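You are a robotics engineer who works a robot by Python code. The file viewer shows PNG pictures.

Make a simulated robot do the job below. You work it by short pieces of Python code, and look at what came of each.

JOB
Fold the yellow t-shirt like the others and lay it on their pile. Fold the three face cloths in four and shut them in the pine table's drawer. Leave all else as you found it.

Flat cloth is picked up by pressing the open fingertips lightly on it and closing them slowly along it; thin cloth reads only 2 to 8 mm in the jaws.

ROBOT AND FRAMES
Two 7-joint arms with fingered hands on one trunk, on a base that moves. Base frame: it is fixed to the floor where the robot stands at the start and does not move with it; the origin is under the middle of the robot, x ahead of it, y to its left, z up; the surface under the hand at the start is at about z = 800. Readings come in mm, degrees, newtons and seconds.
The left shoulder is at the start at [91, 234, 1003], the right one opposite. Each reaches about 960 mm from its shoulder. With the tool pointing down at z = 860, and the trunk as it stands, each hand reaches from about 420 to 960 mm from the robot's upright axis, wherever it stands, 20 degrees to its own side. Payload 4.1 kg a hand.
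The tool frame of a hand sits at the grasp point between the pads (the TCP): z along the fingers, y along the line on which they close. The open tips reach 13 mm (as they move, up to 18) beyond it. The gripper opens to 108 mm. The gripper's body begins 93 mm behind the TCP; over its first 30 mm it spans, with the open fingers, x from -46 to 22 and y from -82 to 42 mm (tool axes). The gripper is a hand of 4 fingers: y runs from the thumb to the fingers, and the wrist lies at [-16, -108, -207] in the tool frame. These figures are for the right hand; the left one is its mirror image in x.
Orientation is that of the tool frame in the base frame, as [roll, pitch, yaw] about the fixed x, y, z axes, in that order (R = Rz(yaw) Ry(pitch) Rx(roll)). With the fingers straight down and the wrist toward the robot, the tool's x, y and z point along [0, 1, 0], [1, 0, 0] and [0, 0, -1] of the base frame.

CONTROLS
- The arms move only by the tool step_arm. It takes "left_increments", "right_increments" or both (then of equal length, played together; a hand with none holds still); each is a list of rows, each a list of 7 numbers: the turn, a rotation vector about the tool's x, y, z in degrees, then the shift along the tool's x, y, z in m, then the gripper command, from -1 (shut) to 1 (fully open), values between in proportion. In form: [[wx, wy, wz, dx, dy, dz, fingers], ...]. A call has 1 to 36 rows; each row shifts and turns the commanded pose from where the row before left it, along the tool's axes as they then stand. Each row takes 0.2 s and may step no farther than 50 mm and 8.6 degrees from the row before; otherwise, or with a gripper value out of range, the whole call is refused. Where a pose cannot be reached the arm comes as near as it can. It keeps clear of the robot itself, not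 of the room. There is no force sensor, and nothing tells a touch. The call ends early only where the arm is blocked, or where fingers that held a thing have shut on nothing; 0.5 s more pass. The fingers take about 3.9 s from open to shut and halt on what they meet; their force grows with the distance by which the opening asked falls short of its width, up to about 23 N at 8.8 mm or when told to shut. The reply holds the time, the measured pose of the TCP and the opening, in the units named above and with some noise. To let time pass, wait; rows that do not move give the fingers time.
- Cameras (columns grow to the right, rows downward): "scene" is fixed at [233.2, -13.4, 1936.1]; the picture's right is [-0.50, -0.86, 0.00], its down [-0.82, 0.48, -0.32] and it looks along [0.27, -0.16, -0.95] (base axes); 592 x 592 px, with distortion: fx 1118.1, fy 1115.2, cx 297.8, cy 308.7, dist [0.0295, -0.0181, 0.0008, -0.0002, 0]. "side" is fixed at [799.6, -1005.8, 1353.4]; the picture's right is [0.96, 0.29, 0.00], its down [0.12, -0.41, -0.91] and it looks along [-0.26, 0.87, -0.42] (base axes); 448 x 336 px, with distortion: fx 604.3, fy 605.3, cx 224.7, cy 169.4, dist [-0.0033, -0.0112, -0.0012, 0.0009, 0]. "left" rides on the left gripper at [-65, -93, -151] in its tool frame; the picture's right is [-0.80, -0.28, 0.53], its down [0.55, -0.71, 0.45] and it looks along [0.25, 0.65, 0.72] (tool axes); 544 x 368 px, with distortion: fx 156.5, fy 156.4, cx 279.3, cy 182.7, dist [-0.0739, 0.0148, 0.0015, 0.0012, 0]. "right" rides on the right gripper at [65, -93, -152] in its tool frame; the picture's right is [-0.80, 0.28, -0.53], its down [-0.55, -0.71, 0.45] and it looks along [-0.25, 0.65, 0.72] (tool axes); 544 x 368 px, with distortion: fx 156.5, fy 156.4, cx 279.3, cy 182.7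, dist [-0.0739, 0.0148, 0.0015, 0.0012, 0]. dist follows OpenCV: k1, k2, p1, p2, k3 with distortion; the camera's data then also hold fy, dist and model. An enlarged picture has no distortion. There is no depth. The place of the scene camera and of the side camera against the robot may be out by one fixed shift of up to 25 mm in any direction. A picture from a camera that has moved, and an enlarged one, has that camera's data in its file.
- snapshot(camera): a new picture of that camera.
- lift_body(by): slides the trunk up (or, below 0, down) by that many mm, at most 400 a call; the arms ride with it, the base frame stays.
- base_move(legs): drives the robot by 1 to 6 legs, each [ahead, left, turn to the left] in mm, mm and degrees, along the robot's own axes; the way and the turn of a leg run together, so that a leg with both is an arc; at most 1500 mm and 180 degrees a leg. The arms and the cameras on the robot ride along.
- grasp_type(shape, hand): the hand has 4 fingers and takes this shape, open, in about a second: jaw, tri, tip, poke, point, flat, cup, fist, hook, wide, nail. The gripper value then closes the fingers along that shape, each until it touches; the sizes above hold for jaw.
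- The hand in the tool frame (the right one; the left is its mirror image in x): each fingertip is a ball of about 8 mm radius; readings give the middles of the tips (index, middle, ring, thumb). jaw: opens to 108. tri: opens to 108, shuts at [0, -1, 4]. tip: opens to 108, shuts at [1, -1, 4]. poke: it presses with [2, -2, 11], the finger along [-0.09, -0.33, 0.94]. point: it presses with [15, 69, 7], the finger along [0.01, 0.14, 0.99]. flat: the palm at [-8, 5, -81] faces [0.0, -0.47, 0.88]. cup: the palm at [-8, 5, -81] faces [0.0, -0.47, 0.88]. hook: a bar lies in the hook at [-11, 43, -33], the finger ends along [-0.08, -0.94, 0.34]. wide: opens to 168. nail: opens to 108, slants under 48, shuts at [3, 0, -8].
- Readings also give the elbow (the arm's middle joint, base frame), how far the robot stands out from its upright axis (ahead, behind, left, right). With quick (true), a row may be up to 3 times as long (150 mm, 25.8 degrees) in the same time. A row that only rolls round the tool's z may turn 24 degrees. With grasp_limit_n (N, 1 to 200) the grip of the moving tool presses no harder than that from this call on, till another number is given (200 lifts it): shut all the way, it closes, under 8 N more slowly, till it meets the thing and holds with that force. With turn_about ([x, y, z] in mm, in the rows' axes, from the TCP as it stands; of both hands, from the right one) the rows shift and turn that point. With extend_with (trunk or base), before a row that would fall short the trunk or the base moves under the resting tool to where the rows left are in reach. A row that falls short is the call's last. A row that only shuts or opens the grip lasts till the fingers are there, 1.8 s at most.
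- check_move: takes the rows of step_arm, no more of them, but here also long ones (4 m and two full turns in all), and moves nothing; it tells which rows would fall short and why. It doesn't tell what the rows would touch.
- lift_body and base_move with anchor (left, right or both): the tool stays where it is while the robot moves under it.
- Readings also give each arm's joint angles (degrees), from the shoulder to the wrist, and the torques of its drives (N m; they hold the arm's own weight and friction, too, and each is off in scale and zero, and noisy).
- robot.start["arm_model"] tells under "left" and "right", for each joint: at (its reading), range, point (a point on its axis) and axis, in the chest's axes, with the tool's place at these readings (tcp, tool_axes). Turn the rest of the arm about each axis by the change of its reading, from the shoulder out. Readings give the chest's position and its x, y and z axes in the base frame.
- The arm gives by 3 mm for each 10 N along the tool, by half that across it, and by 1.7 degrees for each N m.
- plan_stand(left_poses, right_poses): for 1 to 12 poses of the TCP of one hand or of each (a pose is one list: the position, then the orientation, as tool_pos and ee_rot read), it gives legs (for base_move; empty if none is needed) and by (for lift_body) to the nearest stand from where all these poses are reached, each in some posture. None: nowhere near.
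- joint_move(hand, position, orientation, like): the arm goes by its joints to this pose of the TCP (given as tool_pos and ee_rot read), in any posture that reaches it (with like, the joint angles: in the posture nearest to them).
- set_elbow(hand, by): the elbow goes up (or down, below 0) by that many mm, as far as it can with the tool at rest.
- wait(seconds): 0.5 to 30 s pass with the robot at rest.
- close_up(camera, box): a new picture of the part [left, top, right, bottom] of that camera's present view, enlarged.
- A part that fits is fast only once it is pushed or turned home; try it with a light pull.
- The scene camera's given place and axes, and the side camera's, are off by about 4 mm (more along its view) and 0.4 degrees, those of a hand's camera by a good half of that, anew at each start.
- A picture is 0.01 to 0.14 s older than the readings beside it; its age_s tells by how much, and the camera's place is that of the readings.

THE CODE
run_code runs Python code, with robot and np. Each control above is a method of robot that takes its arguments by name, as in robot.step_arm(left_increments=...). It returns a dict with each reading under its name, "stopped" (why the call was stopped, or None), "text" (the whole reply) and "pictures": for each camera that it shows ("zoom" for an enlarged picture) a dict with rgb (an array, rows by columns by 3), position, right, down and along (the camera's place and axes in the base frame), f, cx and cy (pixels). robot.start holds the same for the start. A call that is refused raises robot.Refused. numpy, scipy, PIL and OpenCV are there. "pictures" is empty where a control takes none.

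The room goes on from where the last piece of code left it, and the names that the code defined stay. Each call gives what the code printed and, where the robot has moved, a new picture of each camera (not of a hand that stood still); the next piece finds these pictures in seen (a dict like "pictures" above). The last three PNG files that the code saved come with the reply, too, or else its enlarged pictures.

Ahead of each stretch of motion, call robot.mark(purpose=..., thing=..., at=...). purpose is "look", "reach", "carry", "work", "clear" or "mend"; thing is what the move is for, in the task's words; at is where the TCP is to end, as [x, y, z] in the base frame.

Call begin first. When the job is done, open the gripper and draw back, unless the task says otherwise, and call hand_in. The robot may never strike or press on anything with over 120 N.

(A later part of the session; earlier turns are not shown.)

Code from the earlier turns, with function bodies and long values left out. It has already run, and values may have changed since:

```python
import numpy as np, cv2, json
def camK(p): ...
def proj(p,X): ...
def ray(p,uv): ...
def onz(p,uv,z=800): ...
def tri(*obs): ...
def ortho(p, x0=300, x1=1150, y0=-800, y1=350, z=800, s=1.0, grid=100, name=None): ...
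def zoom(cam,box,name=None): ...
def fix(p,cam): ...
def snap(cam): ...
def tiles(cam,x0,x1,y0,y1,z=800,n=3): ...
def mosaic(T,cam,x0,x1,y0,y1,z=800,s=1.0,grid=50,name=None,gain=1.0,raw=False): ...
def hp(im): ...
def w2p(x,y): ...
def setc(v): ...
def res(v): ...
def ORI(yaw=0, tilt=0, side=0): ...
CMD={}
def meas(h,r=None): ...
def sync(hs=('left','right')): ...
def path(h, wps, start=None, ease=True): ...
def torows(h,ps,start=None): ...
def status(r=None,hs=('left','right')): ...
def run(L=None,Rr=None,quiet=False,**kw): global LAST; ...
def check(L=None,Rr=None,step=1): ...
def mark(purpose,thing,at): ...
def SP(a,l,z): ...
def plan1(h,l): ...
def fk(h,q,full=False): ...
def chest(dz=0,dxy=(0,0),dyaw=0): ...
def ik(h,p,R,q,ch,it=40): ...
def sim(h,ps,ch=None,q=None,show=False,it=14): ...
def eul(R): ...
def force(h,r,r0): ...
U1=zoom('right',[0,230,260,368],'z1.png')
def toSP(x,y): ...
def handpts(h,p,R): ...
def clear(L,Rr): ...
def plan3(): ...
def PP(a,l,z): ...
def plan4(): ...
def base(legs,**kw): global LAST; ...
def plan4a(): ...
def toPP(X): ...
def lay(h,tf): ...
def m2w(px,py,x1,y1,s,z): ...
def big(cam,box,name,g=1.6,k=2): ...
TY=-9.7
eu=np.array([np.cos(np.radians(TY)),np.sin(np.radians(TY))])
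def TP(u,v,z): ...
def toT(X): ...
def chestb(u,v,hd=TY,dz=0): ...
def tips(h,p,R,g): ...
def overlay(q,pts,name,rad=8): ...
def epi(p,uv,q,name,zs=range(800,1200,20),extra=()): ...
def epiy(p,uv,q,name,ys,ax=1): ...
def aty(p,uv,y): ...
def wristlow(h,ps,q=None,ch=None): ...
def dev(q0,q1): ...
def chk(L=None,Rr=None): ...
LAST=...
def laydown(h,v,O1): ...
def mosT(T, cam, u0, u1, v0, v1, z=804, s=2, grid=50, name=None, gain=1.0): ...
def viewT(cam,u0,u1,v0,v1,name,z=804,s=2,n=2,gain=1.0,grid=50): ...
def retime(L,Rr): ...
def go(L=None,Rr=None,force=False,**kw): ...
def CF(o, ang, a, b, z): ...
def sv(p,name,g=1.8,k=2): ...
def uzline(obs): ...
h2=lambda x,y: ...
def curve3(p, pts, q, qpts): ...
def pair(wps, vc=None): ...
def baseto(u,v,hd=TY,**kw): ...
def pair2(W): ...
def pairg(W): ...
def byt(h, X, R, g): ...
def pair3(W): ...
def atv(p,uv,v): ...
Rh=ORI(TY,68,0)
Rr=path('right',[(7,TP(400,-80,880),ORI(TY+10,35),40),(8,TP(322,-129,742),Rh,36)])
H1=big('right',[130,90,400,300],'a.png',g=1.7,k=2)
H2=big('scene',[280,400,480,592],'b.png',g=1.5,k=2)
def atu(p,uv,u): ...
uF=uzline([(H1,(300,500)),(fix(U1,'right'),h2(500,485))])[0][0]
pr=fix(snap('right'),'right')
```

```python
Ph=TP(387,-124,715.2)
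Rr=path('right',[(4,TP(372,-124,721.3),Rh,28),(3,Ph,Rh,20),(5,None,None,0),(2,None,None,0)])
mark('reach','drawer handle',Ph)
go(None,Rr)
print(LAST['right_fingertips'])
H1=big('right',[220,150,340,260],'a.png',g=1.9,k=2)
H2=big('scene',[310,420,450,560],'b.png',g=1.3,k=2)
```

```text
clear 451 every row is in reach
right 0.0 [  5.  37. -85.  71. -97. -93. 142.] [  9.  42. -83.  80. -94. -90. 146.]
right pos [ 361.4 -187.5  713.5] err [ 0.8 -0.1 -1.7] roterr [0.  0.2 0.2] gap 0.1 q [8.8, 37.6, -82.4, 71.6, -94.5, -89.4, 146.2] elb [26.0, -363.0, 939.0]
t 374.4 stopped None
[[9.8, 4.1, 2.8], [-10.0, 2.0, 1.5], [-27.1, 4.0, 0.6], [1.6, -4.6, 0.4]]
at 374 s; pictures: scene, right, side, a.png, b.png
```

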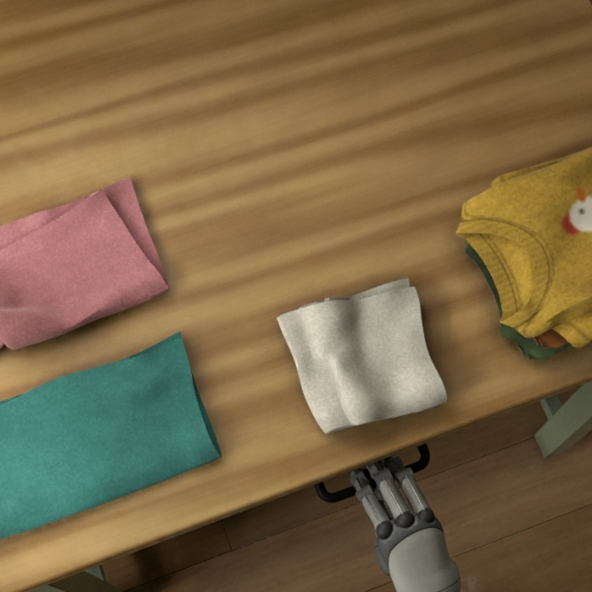

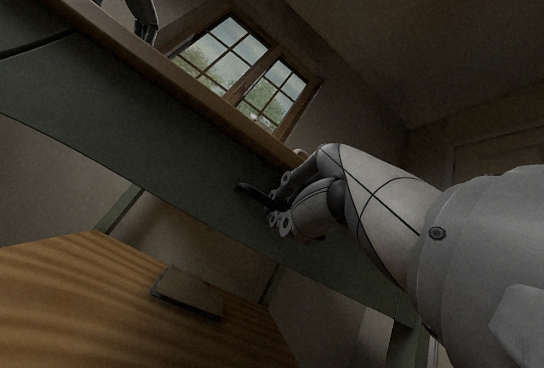

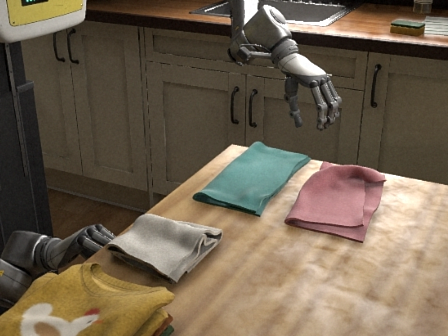

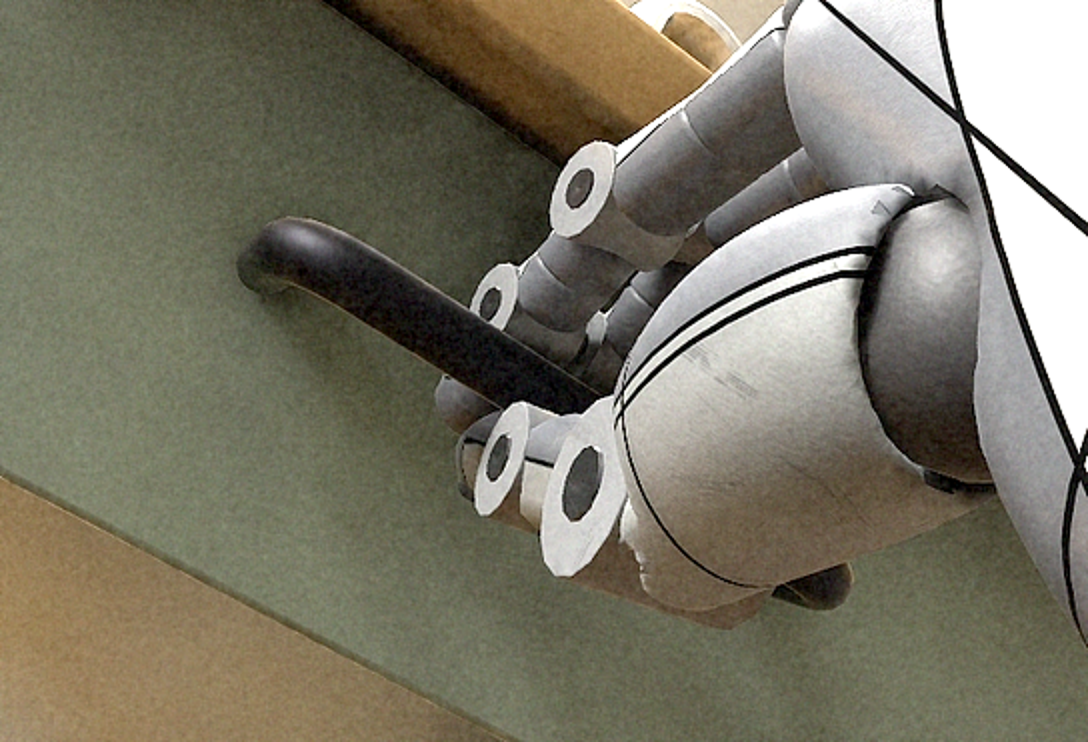

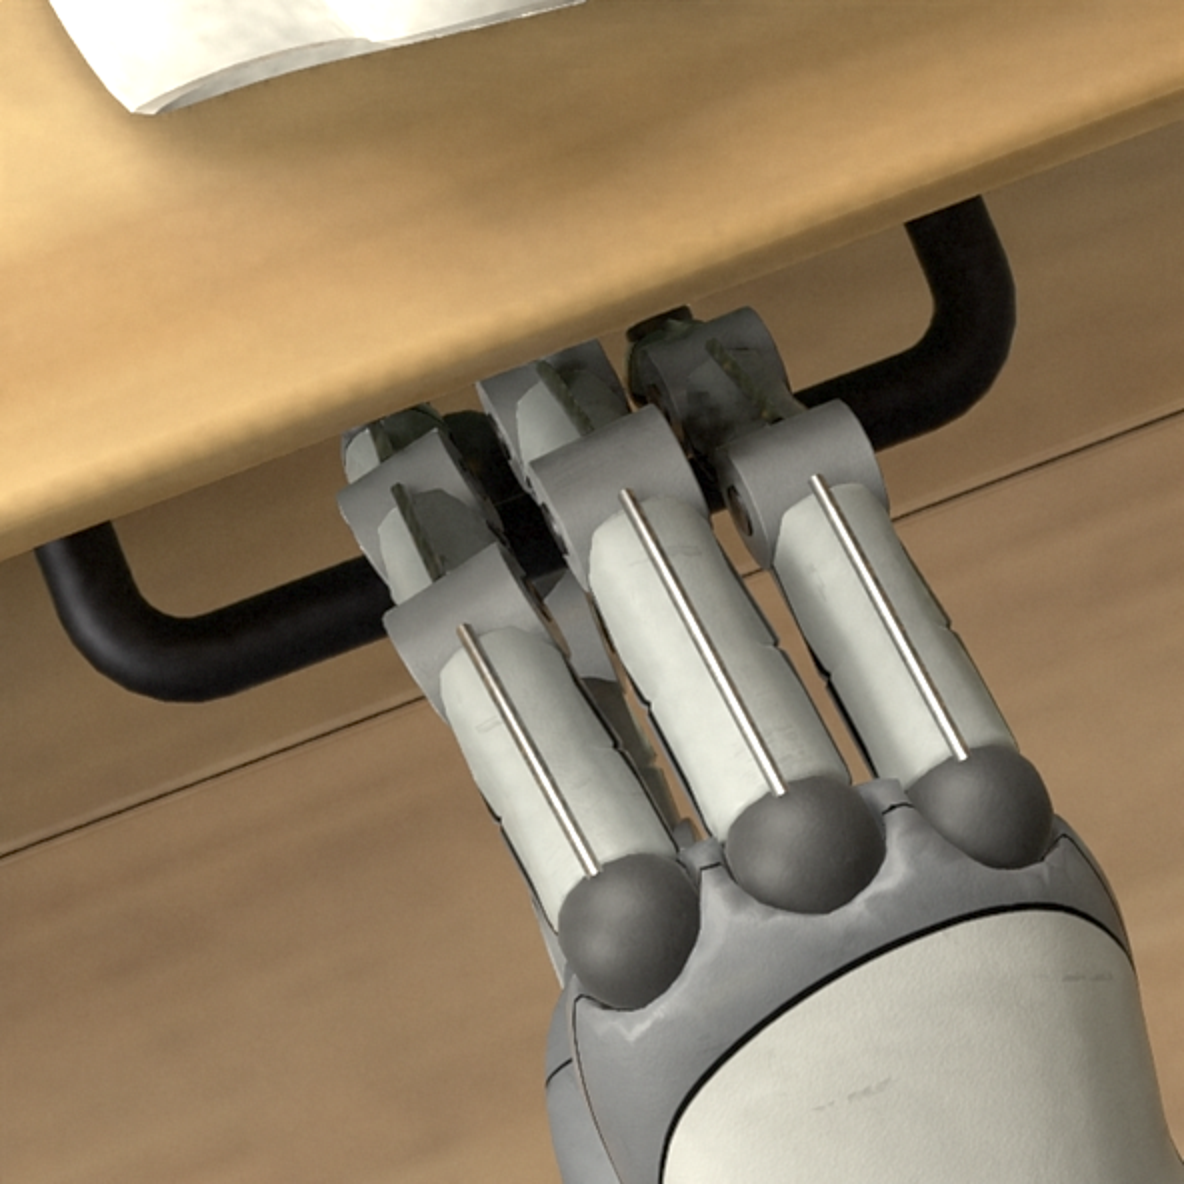

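```python
mark('work','drawer',TP(192,-124,715))
Rr=path('right',[(3,TP(367,-124,715),Rh,0)])
r=run(None,Rr)
err=toT(meas('right')[0])-toT(CMD['right'][0]);print(err,LAST['right_fingertips'])
if abs(err[0])<6 and LAST['right_finger_gap']<6:
    Rr=path('right',[(11,TP(192,-124,715),Rh,0)])
    go(None,Rr)
    print(toT(meas('right')[0])-toT(CMD['right'][0]),LAST['right_fingertips'])
```

```text
right pos [ 342.8 -184.1  713.2] err [ 1.9 -0.  -1.8] roterr [-0.1  0.2  0.3] gap 0.0 q [8.0, 38.1, -84.0, 72.6, -94.7, -91.4, 145.4] elb [19.0, -365.0, 939.0]
t 375.5 stopped None
[ 1.9  0.3 -1.8] [[8.4, 4.5, 2.9], [-10.0, 2.0, 1.5], [-26.6, 5.5, 0.5], [2.7, -3.3, 1.6]]
clear 458 every row is in reach
right 0.0 [  -5.   38.  -89.   73. -104. -105.  143.] [  8.  39. -84.  75. -95. -92. 145.]
right pos [ 170.2 -154.1  713.4] err [ 1.8  0.5 -1.6] roterr [0.  0.1 0.3] gap 0.4 q [-7.4, 38.8, -85.7, 74.7, -106.5, -102.1, 143.4] elb [-86.0, -351.0, 940.0]
t 378.2 stopped None
[ 1.7  0.8 -1.6] [[8.4, 4.5, 2.9], [-10.6, 1.4, 0.9], [-26.6, 5.5, 0.5], [2.7, -3.3, 1.6]]
at 378 s; pictures: scene, right, side
```

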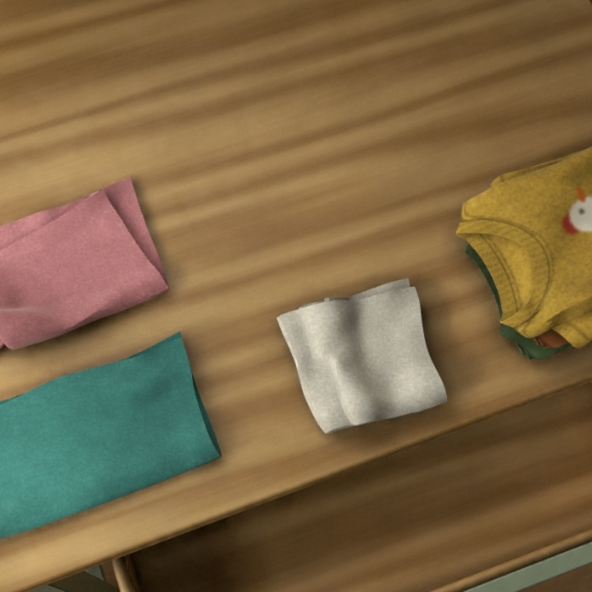

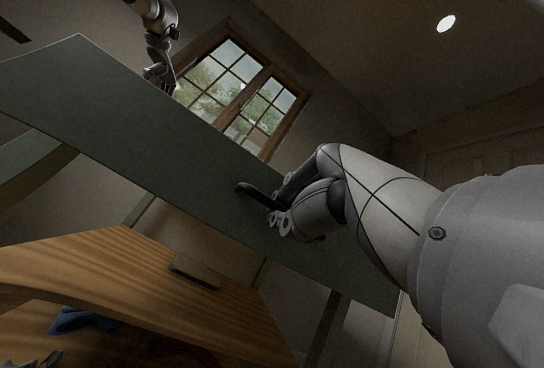

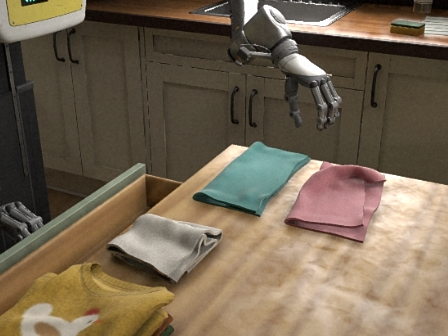

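```python
mark('work','drawer',TP(137,-124,715))
Rr=path('right',[(6,TP(137,-124,715),Rh,0)])
go(None,Rr)
print(toT(meas('right')[0])-toT(CMD['right'][0]),LAST['right_fingertips'])
D1=big('side',[0,140,220,336],'a.png',g=1.3,k=2)
D2=big('scene',[90,330,592,592],'b.png',g=1.6,k=2)
```

```text
clear 520 every row is in reach
right 0.0 [ -12.   38.  -87.   73. -109. -106.  143.] [  -8.   39.  -86.   75. -107. -102.  144.]
right pos [ 116.6 -145.1  713.1] err [ 2.5  0.2 -1.9] roterr [0.  0.1 0.3] gap 0.2 q [-15.8, 38.0, -79.4, 73.0, -114.5, -101.9, 145.5] elb [-137.0, -334.0, 947.0]
t 379.9 stopped None
[ 2.4  0.6 -1.9] [[8.4, 4.5, 2.9], [-10.6, 1.4, 0.9], [-26.6, 5.5, 0.5], [1.2, -4.4, 1.1]]
at 380 s; pictures: scene, right, side, a.png, b.png
```

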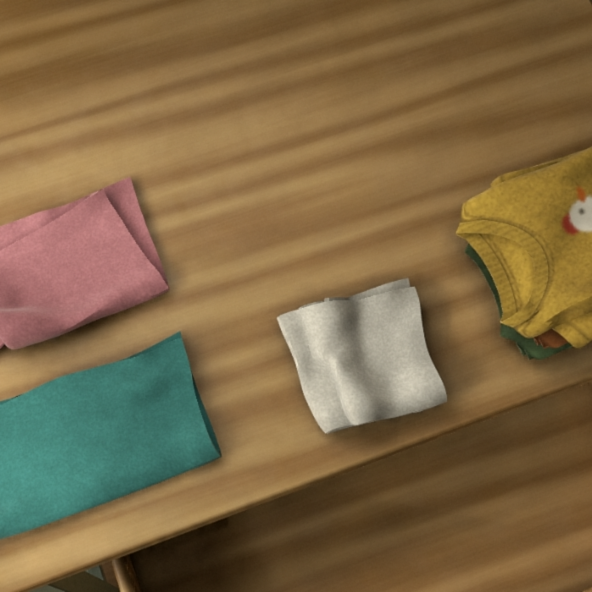

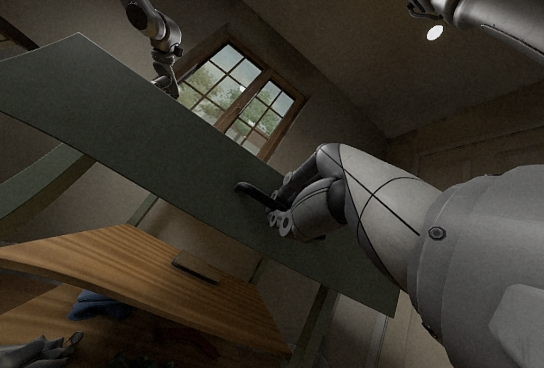

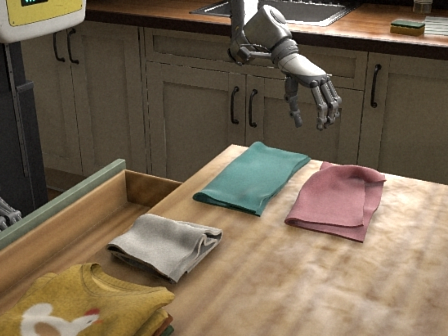

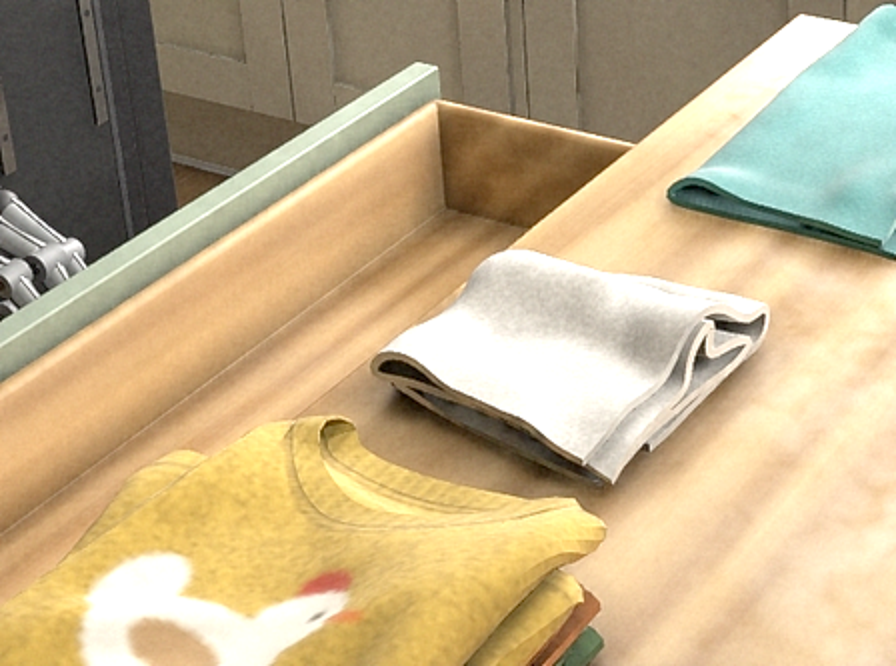

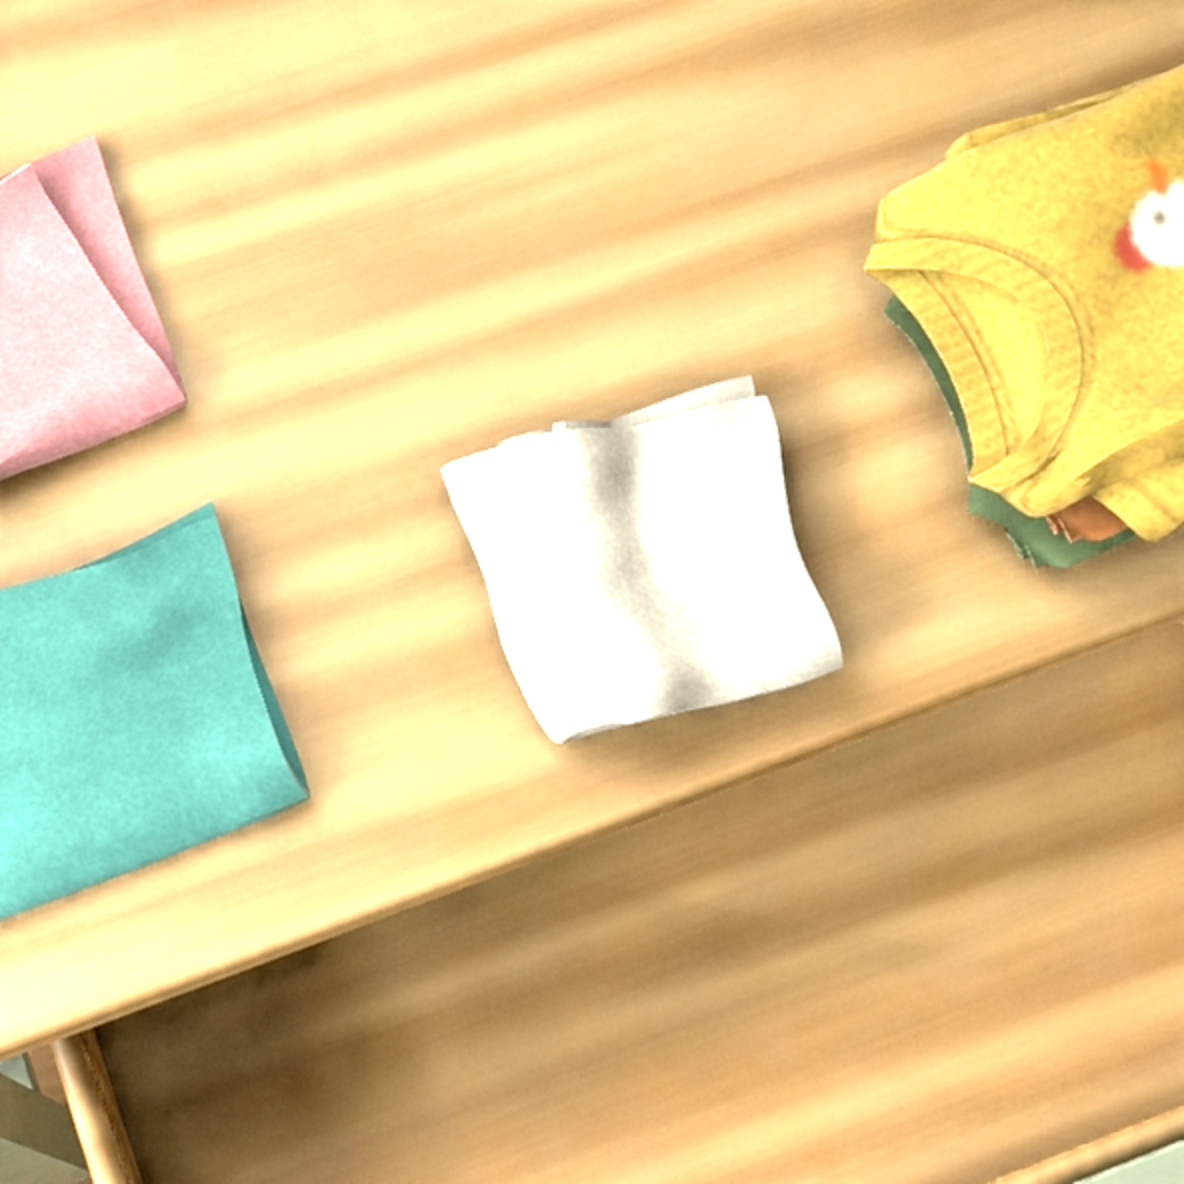

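```python
print('left wall top inner',[toT(onz(D2,(92,1040),z)[0]) for z in (745,755)], [toT(onz(D2,(128,1180),z)[0]) for z in (745,755)])
for nm,uv in (('panel top',(437,66)),('inner top',(438,101)),('inner bottom',(444,209))): print(nm,atv(D1,uv,169 if nm=='panel top' else 148))
print('front wall top inner',toT(onz(D2,(1100,1135),753)[0]))
ch=chest()
q0,e,a,elb,wr=ik('left',*CMD['left'][:2],np.array([25,45,-45,115,10,-60,60.]),ch,60);print(np.round(q0),elb,LAST['left_elbow'])
W=[(6,TP(545,325,890),ORI(TY-50,-5,0),64),(6,TP(512,318,870),ORI(TY-88,10,2),76),(3,TP(512,305,812),ORI(TY-90,15),76),(6,TP(500,230,1000),ORI(TY-90,0),0),(6,TP(300,0,1010),ORI(TY-90,0),0),(6,TP(300,135,800),ORI(TY-90,5),0),(6,TP(300,10,712),ORI(TY-90,-28),0)]
L=path('left',W)
print(sim('left',L,q=q0,show=3))
```

```text
left wall top inner [array([388.7, 140.7, 745. ]), array([387.3, 139.7, 755. ])] [array([327.1, 144.4, 745. ]), array([326.1, 143.3, 755. ])]
panel top [180.7 169.  772.3]
inner top [194.8 148.  758. ]
inner bottom [192.8 148.  675.9]
front wall top inner [ 197.1 -252.8  753. ]
[ 24.  53. -48. 117.  18. -52.  50.] [ 290.91443238  574.12387175 1045.84205278] [332.0, 593.0, 1128.0]
0 [614. 215. 877.] [ 25.  55. -49. 117.  20. -51.  49.] 0.0 0.0 elb [ 295.  577. 1053.] wr [ 498.  304. 1059.]
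3 [602. 225. 886.] [ 37.  63. -57. 118.  44. -47.  31.] 0.0 0.0 elb [ 332.  593. 1126.] wr [ 533.  318. 1089.]
6 [586. 228. 889.] [ 47.  67. -64. 116.  70. -44.   3.] 0.0 0.0 elb [ 355.  591. 1174.] wr [ 562.  327. 1101.]
9 [566. 228. 881.] [ 46.  68. -62. 111. 100. -40. -40.] 0.0 0.0 elb [ 351.  597. 1181.] wr [ 576.  359. 1074.]
12 [557. 225. 852.] [ 42.  64. -57. 103. 113. -47. -64.] 0.0 0.0 elb [ 350.  586. 1147.] wr [ 591.  370. 1033.]
15 [554. 207. 825.] [ 41.  59. -57.  99. 112. -49. -65.] 0.0 0.0 elb [ 356.  568. 1123.] wr [ 596.  353. 1004.]
18 [544. 174. 948.] [ 56.  65. -61. 115. 102. -52. -38.] 0.0 0.0 elb [ 386.  567. 1203.] wr [ 580.  288. 1150.]
21 [ 509.  116. 1003.] [ 63.  61. -63. 124.  95. -55. -20.] 0.0 0.0 elb [ 413.  538. 1226.] wr [ 543.  220. 1210.]
24 [ 354.   -8. 1009.] [ 66.  43. -71. 140.  64. -60.  21.] 0.0 0.0 elb [ 458.  430. 1181.] wr [ 388.   96. 1216.]
27 [297. -41. 997.] [ 65.  34. -75. 142.  53. -65.  32.] 1.3 0.2 elb [ 462.  376. 1149.] wr [ 332.   63. 1204.]
30 [313.  48. 873.] [ 47.  48. -84. 140.  39. -51.  16.] 0.0 0.0 elb [ 389.  500. 1088.] wr [ 348.  160. 1075.]
33 [317.  73. 779.] [ 39.  48. -88. 130.  34. -43.   8.] 0.0 0.0 elb [ 353.  517. 1052.] wr [352. 183. 983.]
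36 [303.  -9. 726.] [ 46.  22. -93. 113.  38. -68.  16.] 0.0 0.0 elb [ 384.  351. 1007.] wr [324.  19. 957.]
38 [297. -41. 712.] [ 49.  13. -94. 104.  42. -74.  18.] 0.0 0.0 elb [ 382.  285. 1005.] wr [313. -45. 946.]
(np.float64(12.5), array([ 25.,  13., -94.,  95.,  20., -74., -71.]), array([ 67.,  68., -49., 142., 116., -39.,  49.]), np.float64(15.0))
at 380 s; pictures: none, as the robot has not moved
```

```python
def byf(h,X,R,g):
    # TCP that puts the middle between index and middle fingertips at X
    return np.array(X)-R.apply([0,8+g/2,4])
Re=ORI(TY-90,25,0)
mark('reach','teal face cloth',byf('left',TP(508,250,860),Re,52))
LAST=robot.set_elbow(hand='left',by=-90);status(None,('left',))
L=path('left',[(6,TP(545,320,890),ORI(TY-52,0,0),52),(7,byf('left',TP(508,252,860),Re,52),Re,52)])
go(L,None)
Q1=big('left',[200,90,440,330],'a.png',g=1.4,k=2)
T=viewT('left',400,800,150,340,'c.png',s=3,n=2,z=804,gain=1.2)
```

```text
left pos [615.3 214.1 876. ] err [-0.3  0.1  0.2] roterr [-0.1  0.  -0.1] gap 51.4 q [22.7, 52.2, -45.6, 117.6, 18.1, -52.7, 47.6] elb [284.0, 571.0, 1037.0]
t 381.1 stopped None
clear 528 every row is in reach
left 0.0 [ 24.  53. -62.  96.  20. -53. -77.] [ 43.  68. -46. 118. 126. -33.  46.]
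left pos [548.3 194.5 849.6] err [-0.4 -0.3  0.3] roterr [-0.2 -0.2  0.1] gap 51.4 q [33.7, 57.3, -45.2, 96.8, 123.6, -53.3, -75.7] elb [332.0, 574.0, 1095.0]
t 384.4 stopped None
at 384 s; pictures: scene, left, side, a.png, c.png
```

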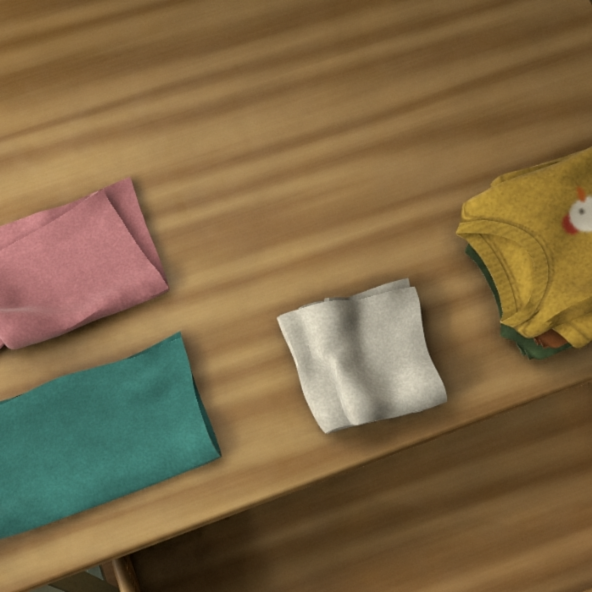

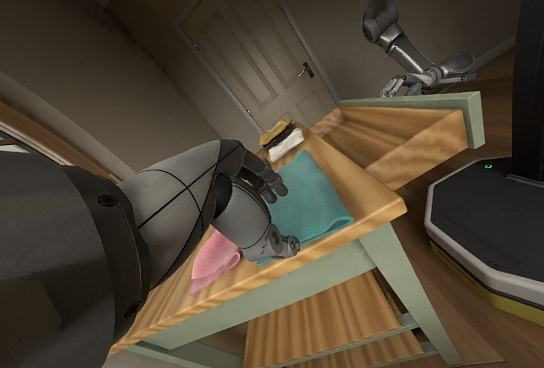

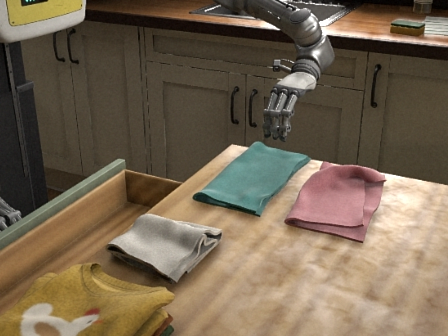

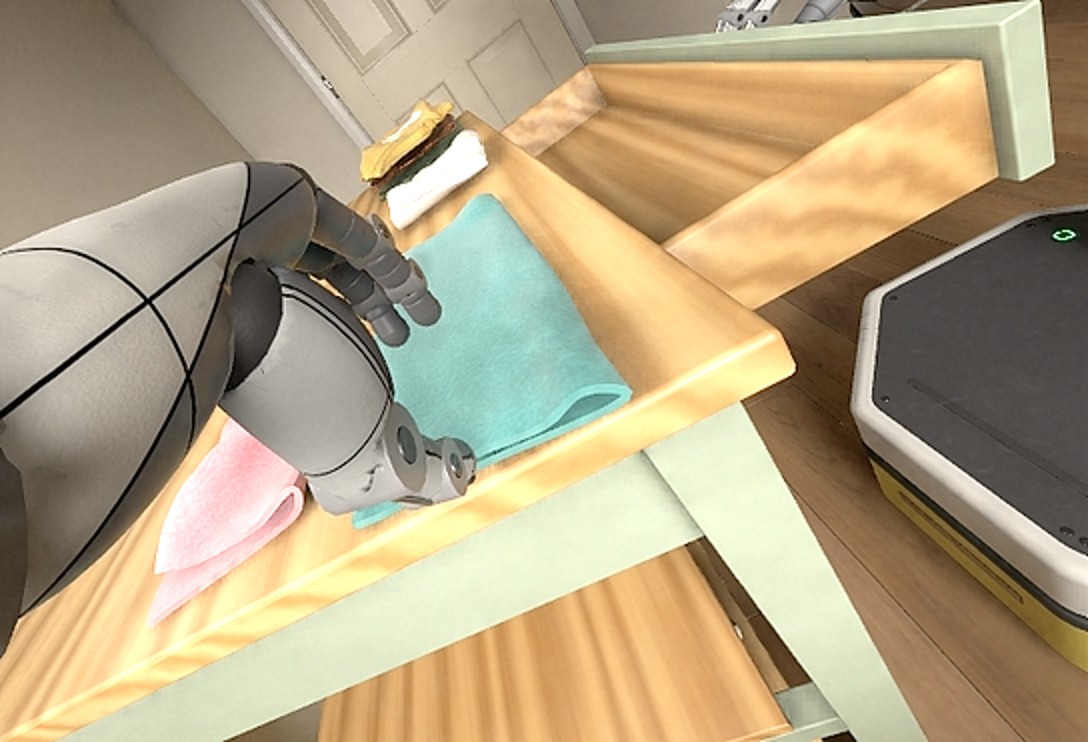

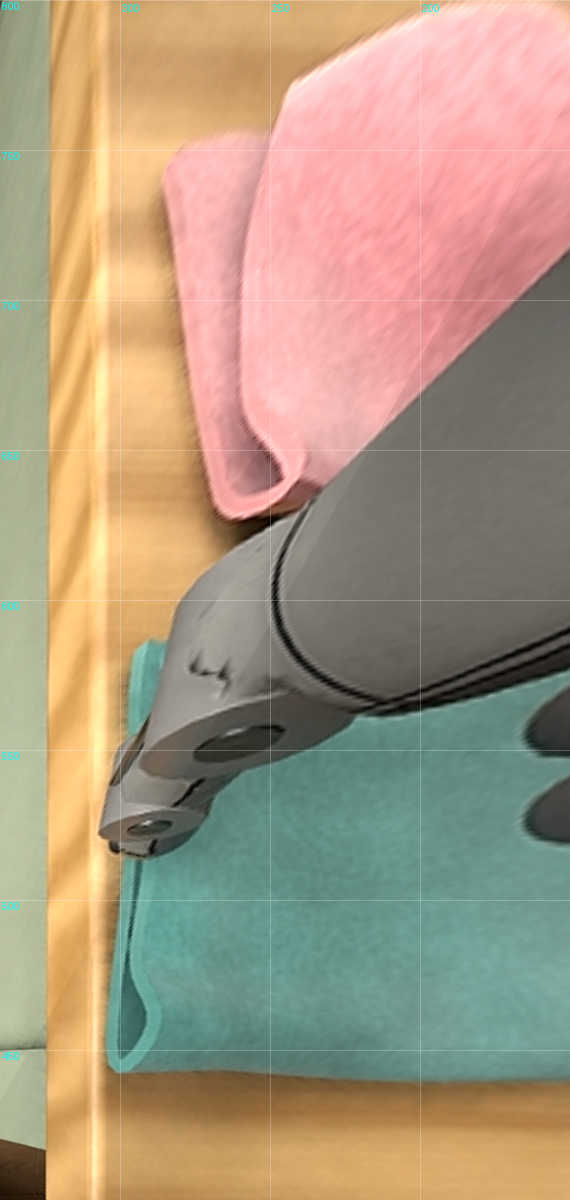

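```python
print(toT(onz(Q1,(700,363),799)[0]),toT(onz(Q1,(200,632),799)[0]),toT(onz(Q1,(500,458),804)[0]))
def edgegrab(u,vT,g0,zf=813.5,R=None,tilt=25,n=14):
    c=np.cos(np.radians(tilt))
    return [(byf('left',TP(u,vT-(16+g)*c,zf),R,g),R,g) for g in np.linspace(g0,0,n+1)]
G=edgegrab(508,315,56,R=Re)
L=path('left',[(4,G[0][0],Re,56)])+G[1:]+[G[-1]]*3
mark('reach','teal face cloth',L[-1][0])
go(L,None)
print(LAST['left_fingertips'])
Q1=big('left',[230,150,370,280],'a.png',g=1.4,k=2)
S3=big('side',[210,100,320,200],'b.png',g=1.1,k=2)
```

```text
[416.3 299.8 799. ] [696.1 300.8 799. ] [502.4 298.8 804. ]
clear 518 every row is in reach
left 0.0 [ 32.  53. -46.  89. 123. -57. -82.] [ 34.  56. -44.  95. 125. -54. -76.]
left pos [552.9 219.1 814.4] err [ 0.  -0.3  0.7] roterr [-0.1 -0.1  0.2] gap 11.0 q [31.7, 55.6, -44.5, 90.2, 125.1, -56.6, -82.3] elb [326.0, 570.0, 1080.0]
t 389.1 stopped None
[[-7.8, 13.5, 4.1], [10.5, 14.3, 4.0], [27.4, 9.1, -0.3], [-1.6, -3.6, 1.1]]
at 389 s; pictures: scene, left, side, a.png, b.png
```

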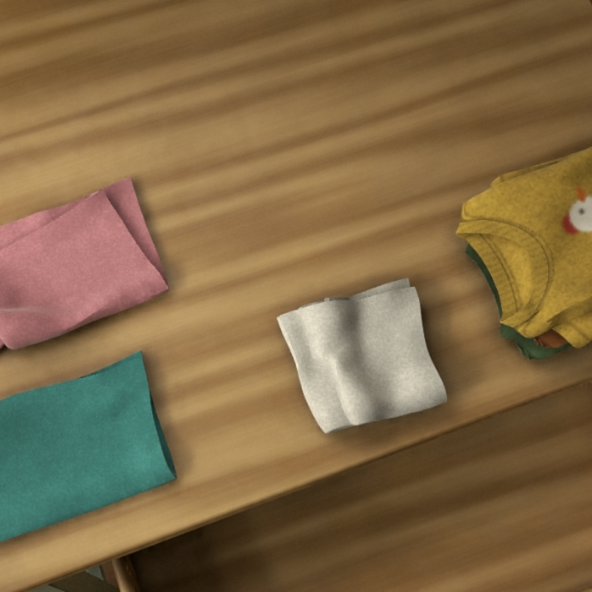

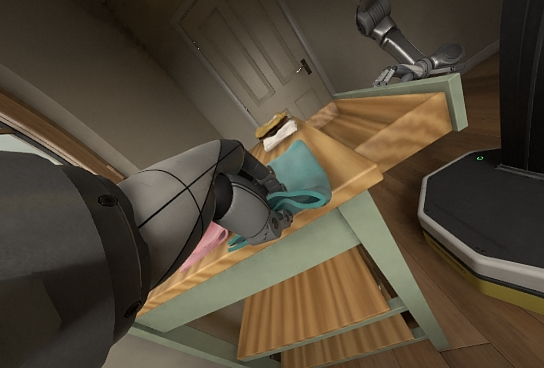

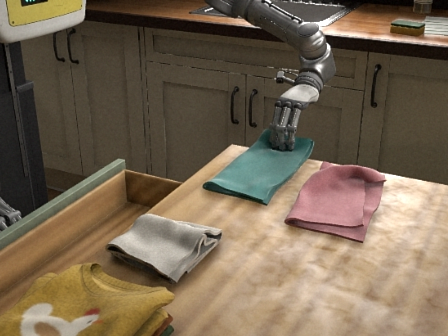

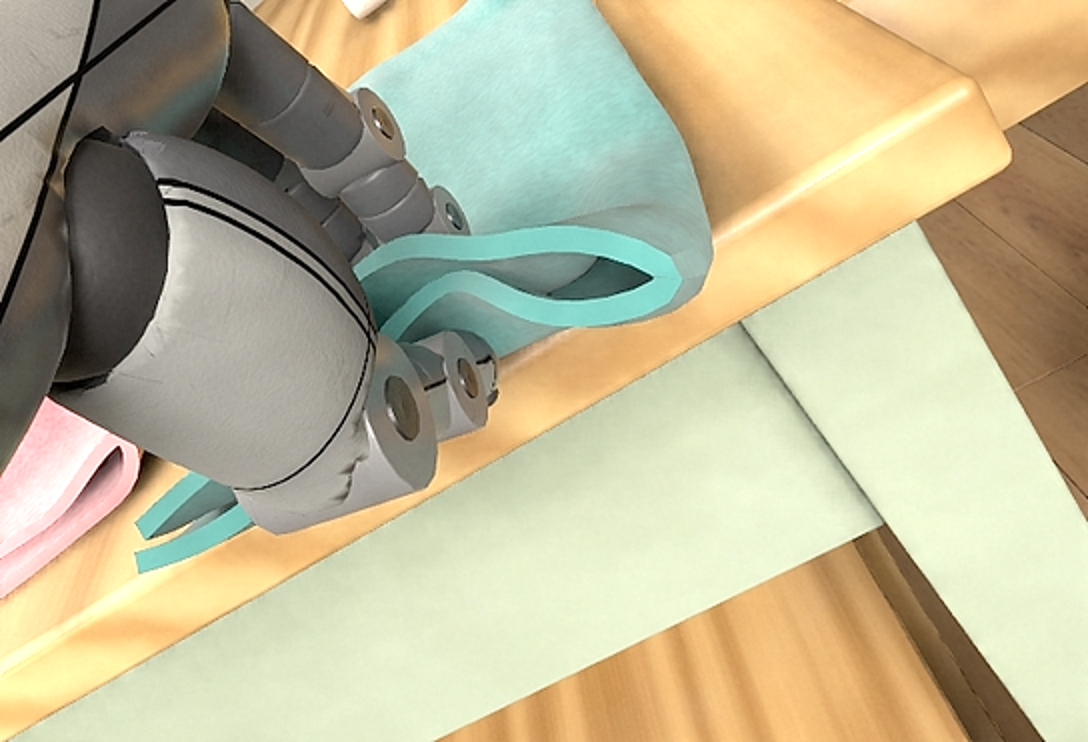

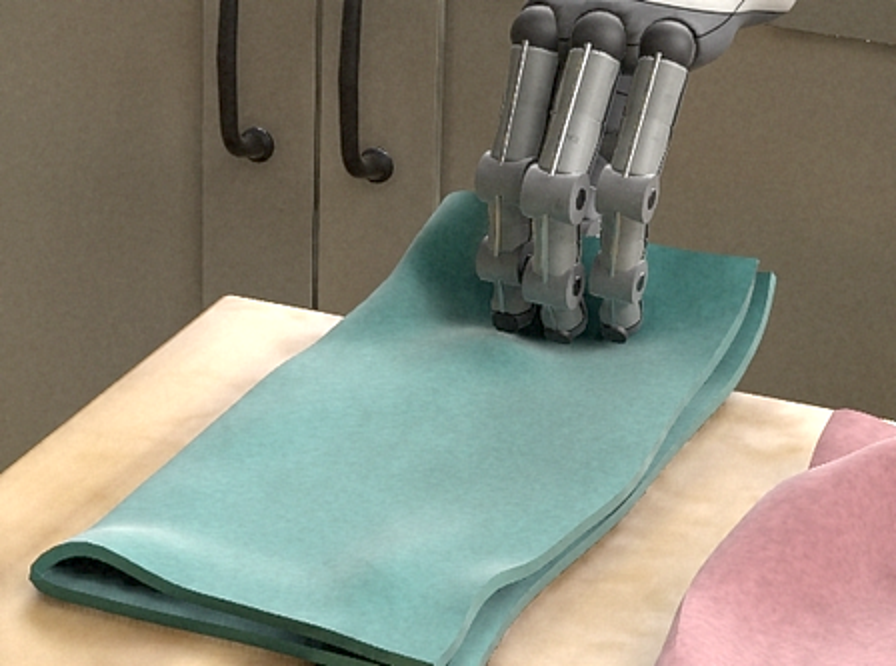

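```python
Rv=ORI(TY-90,0,0)
L=path('left',[(4,TP(506,275,890),ORI(TY-90,10),0),(5,TP(495,170,1020),Rv,0),(4,TP(440,50,1078),Rv,0),(5,TP(305,-45,1045),Rv,0),(3,TP(287,-50,965),Rv,0)])
print(sim('left',L,show=3))
mark('carry','teal face cloth',L[-1][0])
go(L,None)
S3=big('side',[40,60,240,300],'b.png',g=1.3,k=2)
```

```text
0 [552. 216. 822.] [ 33.  56. -45.  92. 123. -56. -79.] 0.0 0.0 elb [ 329.  570. 1085.] wr [599. 392. 969.]
3 [545. 186. 890.] [ 44.  62. -55. 109. 106. -51. -51.] 0.0 0.0 elb [ 362.  574. 1148.] wr [ 585.  324. 1075.]
6 [532. 131. 971.] [ 57.  60. -58. 118.  96. -56. -28.] 0.0 0.0 elb [ 402.  544. 1192.] wr [ 567.  243. 1174.]
9 [ 504.   58. 1039.] [ 67.  54. -59. 122.  92. -60. -11.] 0.0 0.0 elb [ 441.  490. 1219.] wr [ 538.  161. 1246.]
12 [ 442.  -25. 1078.] [ 74.  44. -61. 126.  85. -62.   6.] 0.0 0.0 elb [ 470.  419. 1233.] wr [ 476.   79. 1285.]
15 [ 342.  -79. 1065.] [ 75.  33. -67. 134.  69. -64.  27.] 0.0 0.0 elb [ 480.  347. 1212.] wr [ 376.   25. 1272.]
18 [ 284.  -97. 1019.] [ 71.  25. -75. 137.  55. -67.  36.] 0.0 0.0 elb [ 472.  308. 1166.] wr [ 318.    7. 1226.]
20 [274. -98. 965.] [ 65.  23. -81. 134.  46. -65.  35.] 0.0 0.0 elb [ 457.  311. 1123.] wr [ 309.    6. 1172.]
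(np.float64(0.0), array([ 33.,  23., -81.,  92.,  46., -67., -79.]), array([ 75.,  62., -45., 137., 123., -51.,  36.]), np.float64(10.0))
clear 241 every row is in reach
left 0.0 [ 33.  24. -82.  92.  46. -65. -79.] [ 77.  63. -46. 137. 123. -49.  37.]
left pos [274.3 -97.4 964.2] err [-0.2  0.2 -0.8] roterr [-0.1  0.1 -0.3] gap 5.0 q [65.7, 23.8, -80.9, 135.2, 46.2, -65.3, 35.4] elb [458.0, 312.0, 1124.0]
t 394.5 stopped None
at 395 s; pictures: scene, left, side, b.png
```

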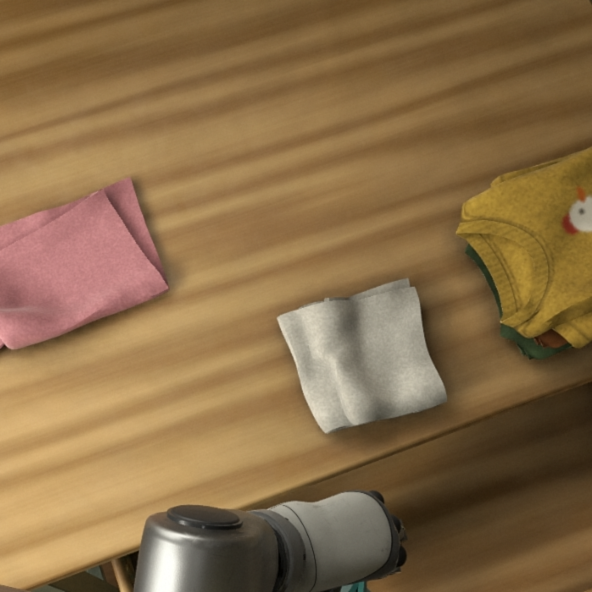

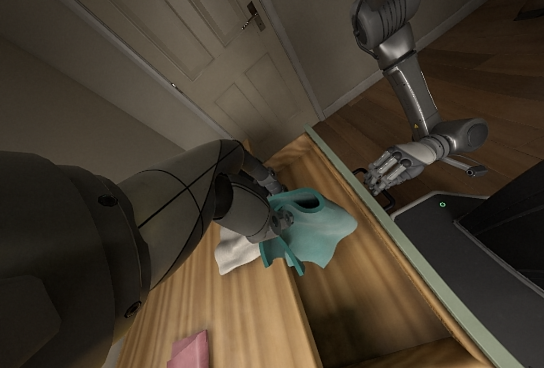

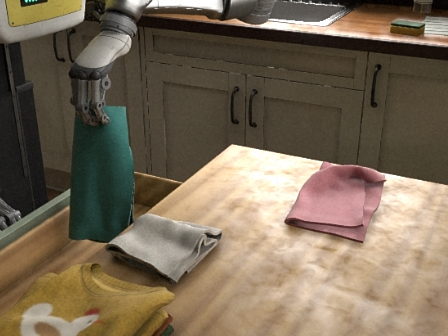

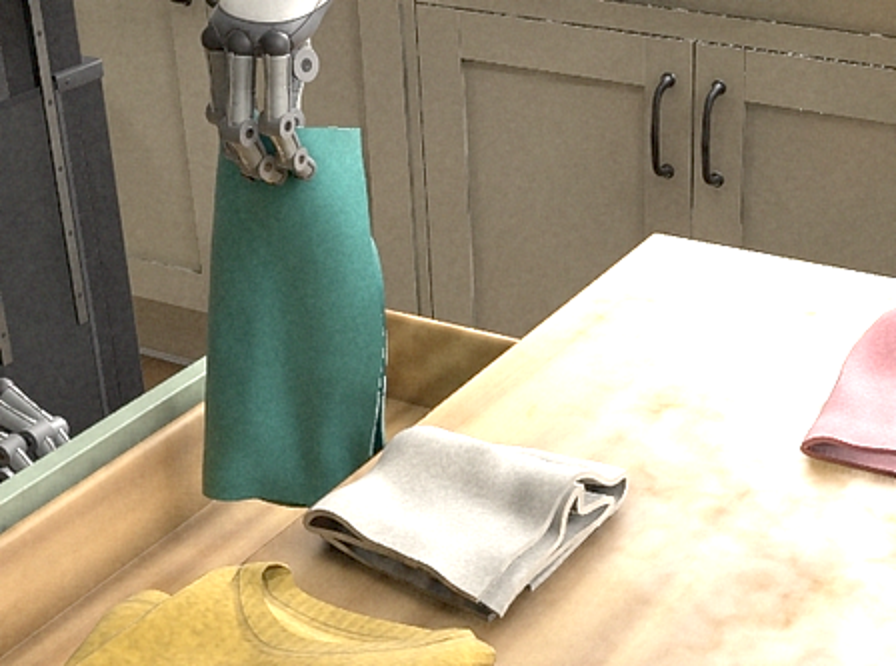

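```python
Q1=big('left',[245,170,385,290],'a.png',g=1.7,k=2)
```

```text
at 396 s; pictures: a.png
```

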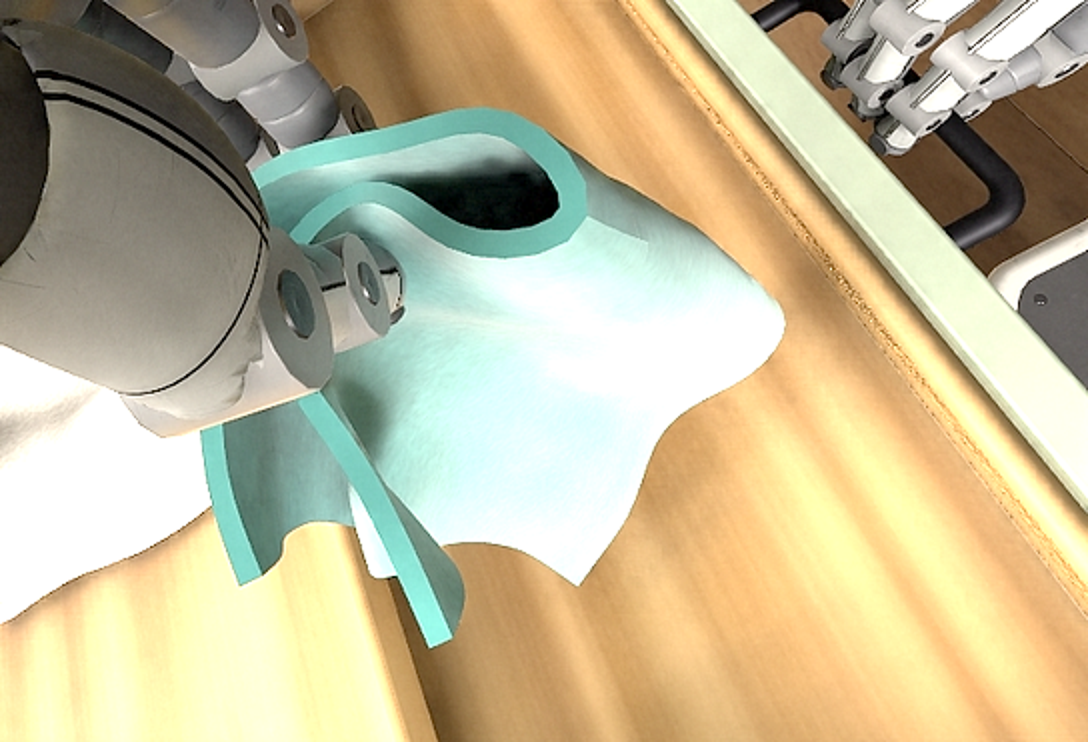

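```python
for uv in ((580,585),(375,575),(785,320),(650,450)): print(toT(onz(Q1,uv,712)[0]))
L=path('left',[(2,TP(287,-48,936),ORI(TY-90,4),0),(5,TP(287,45,886),ORI(TY-90,10),0),(4,TP(287,100,830),ORI(TY-90,8),0),(3,TP(287,118,790),ORI(TY-90,2),0)])
mark('work','teal face cloth',L[-1][0])
go(L,None)
S3=big('side',[40,100,240,300],'b.png',g=1.3,k=2)
Q1=big('left',[220,90,440,290],'a.png',g=1.7,k=2)
T=viewT('scene',180,450,-200,200,'c.png',z=682,gain=1.4)
```

```text
[341.2 -21.1 712. ]
[425.7 -58.6 712. ]
[219.1 -72.  712. ]
[291.3 -52.6 712. ]
clear 216 every row is in reach
left 0.0 [ 42.  24. -93. 132.  29. -63.  14.] [ 63.  49. -82. 139.  44. -39.  34.]
left pos [303.   68.4 790. ] err [0.2 0.4 0. ] roterr [ 0.1 -0.1 -0.1] gap 5.3 q [42.2, 47.9, -93.1, 132.1, 28.6, -41.8, 14.7] elb [366.0, 512.0, 1065.0]
t 399.9 stopped None
at 400 s; pictures: scene, left, side, b.png, a.png, c.png
```

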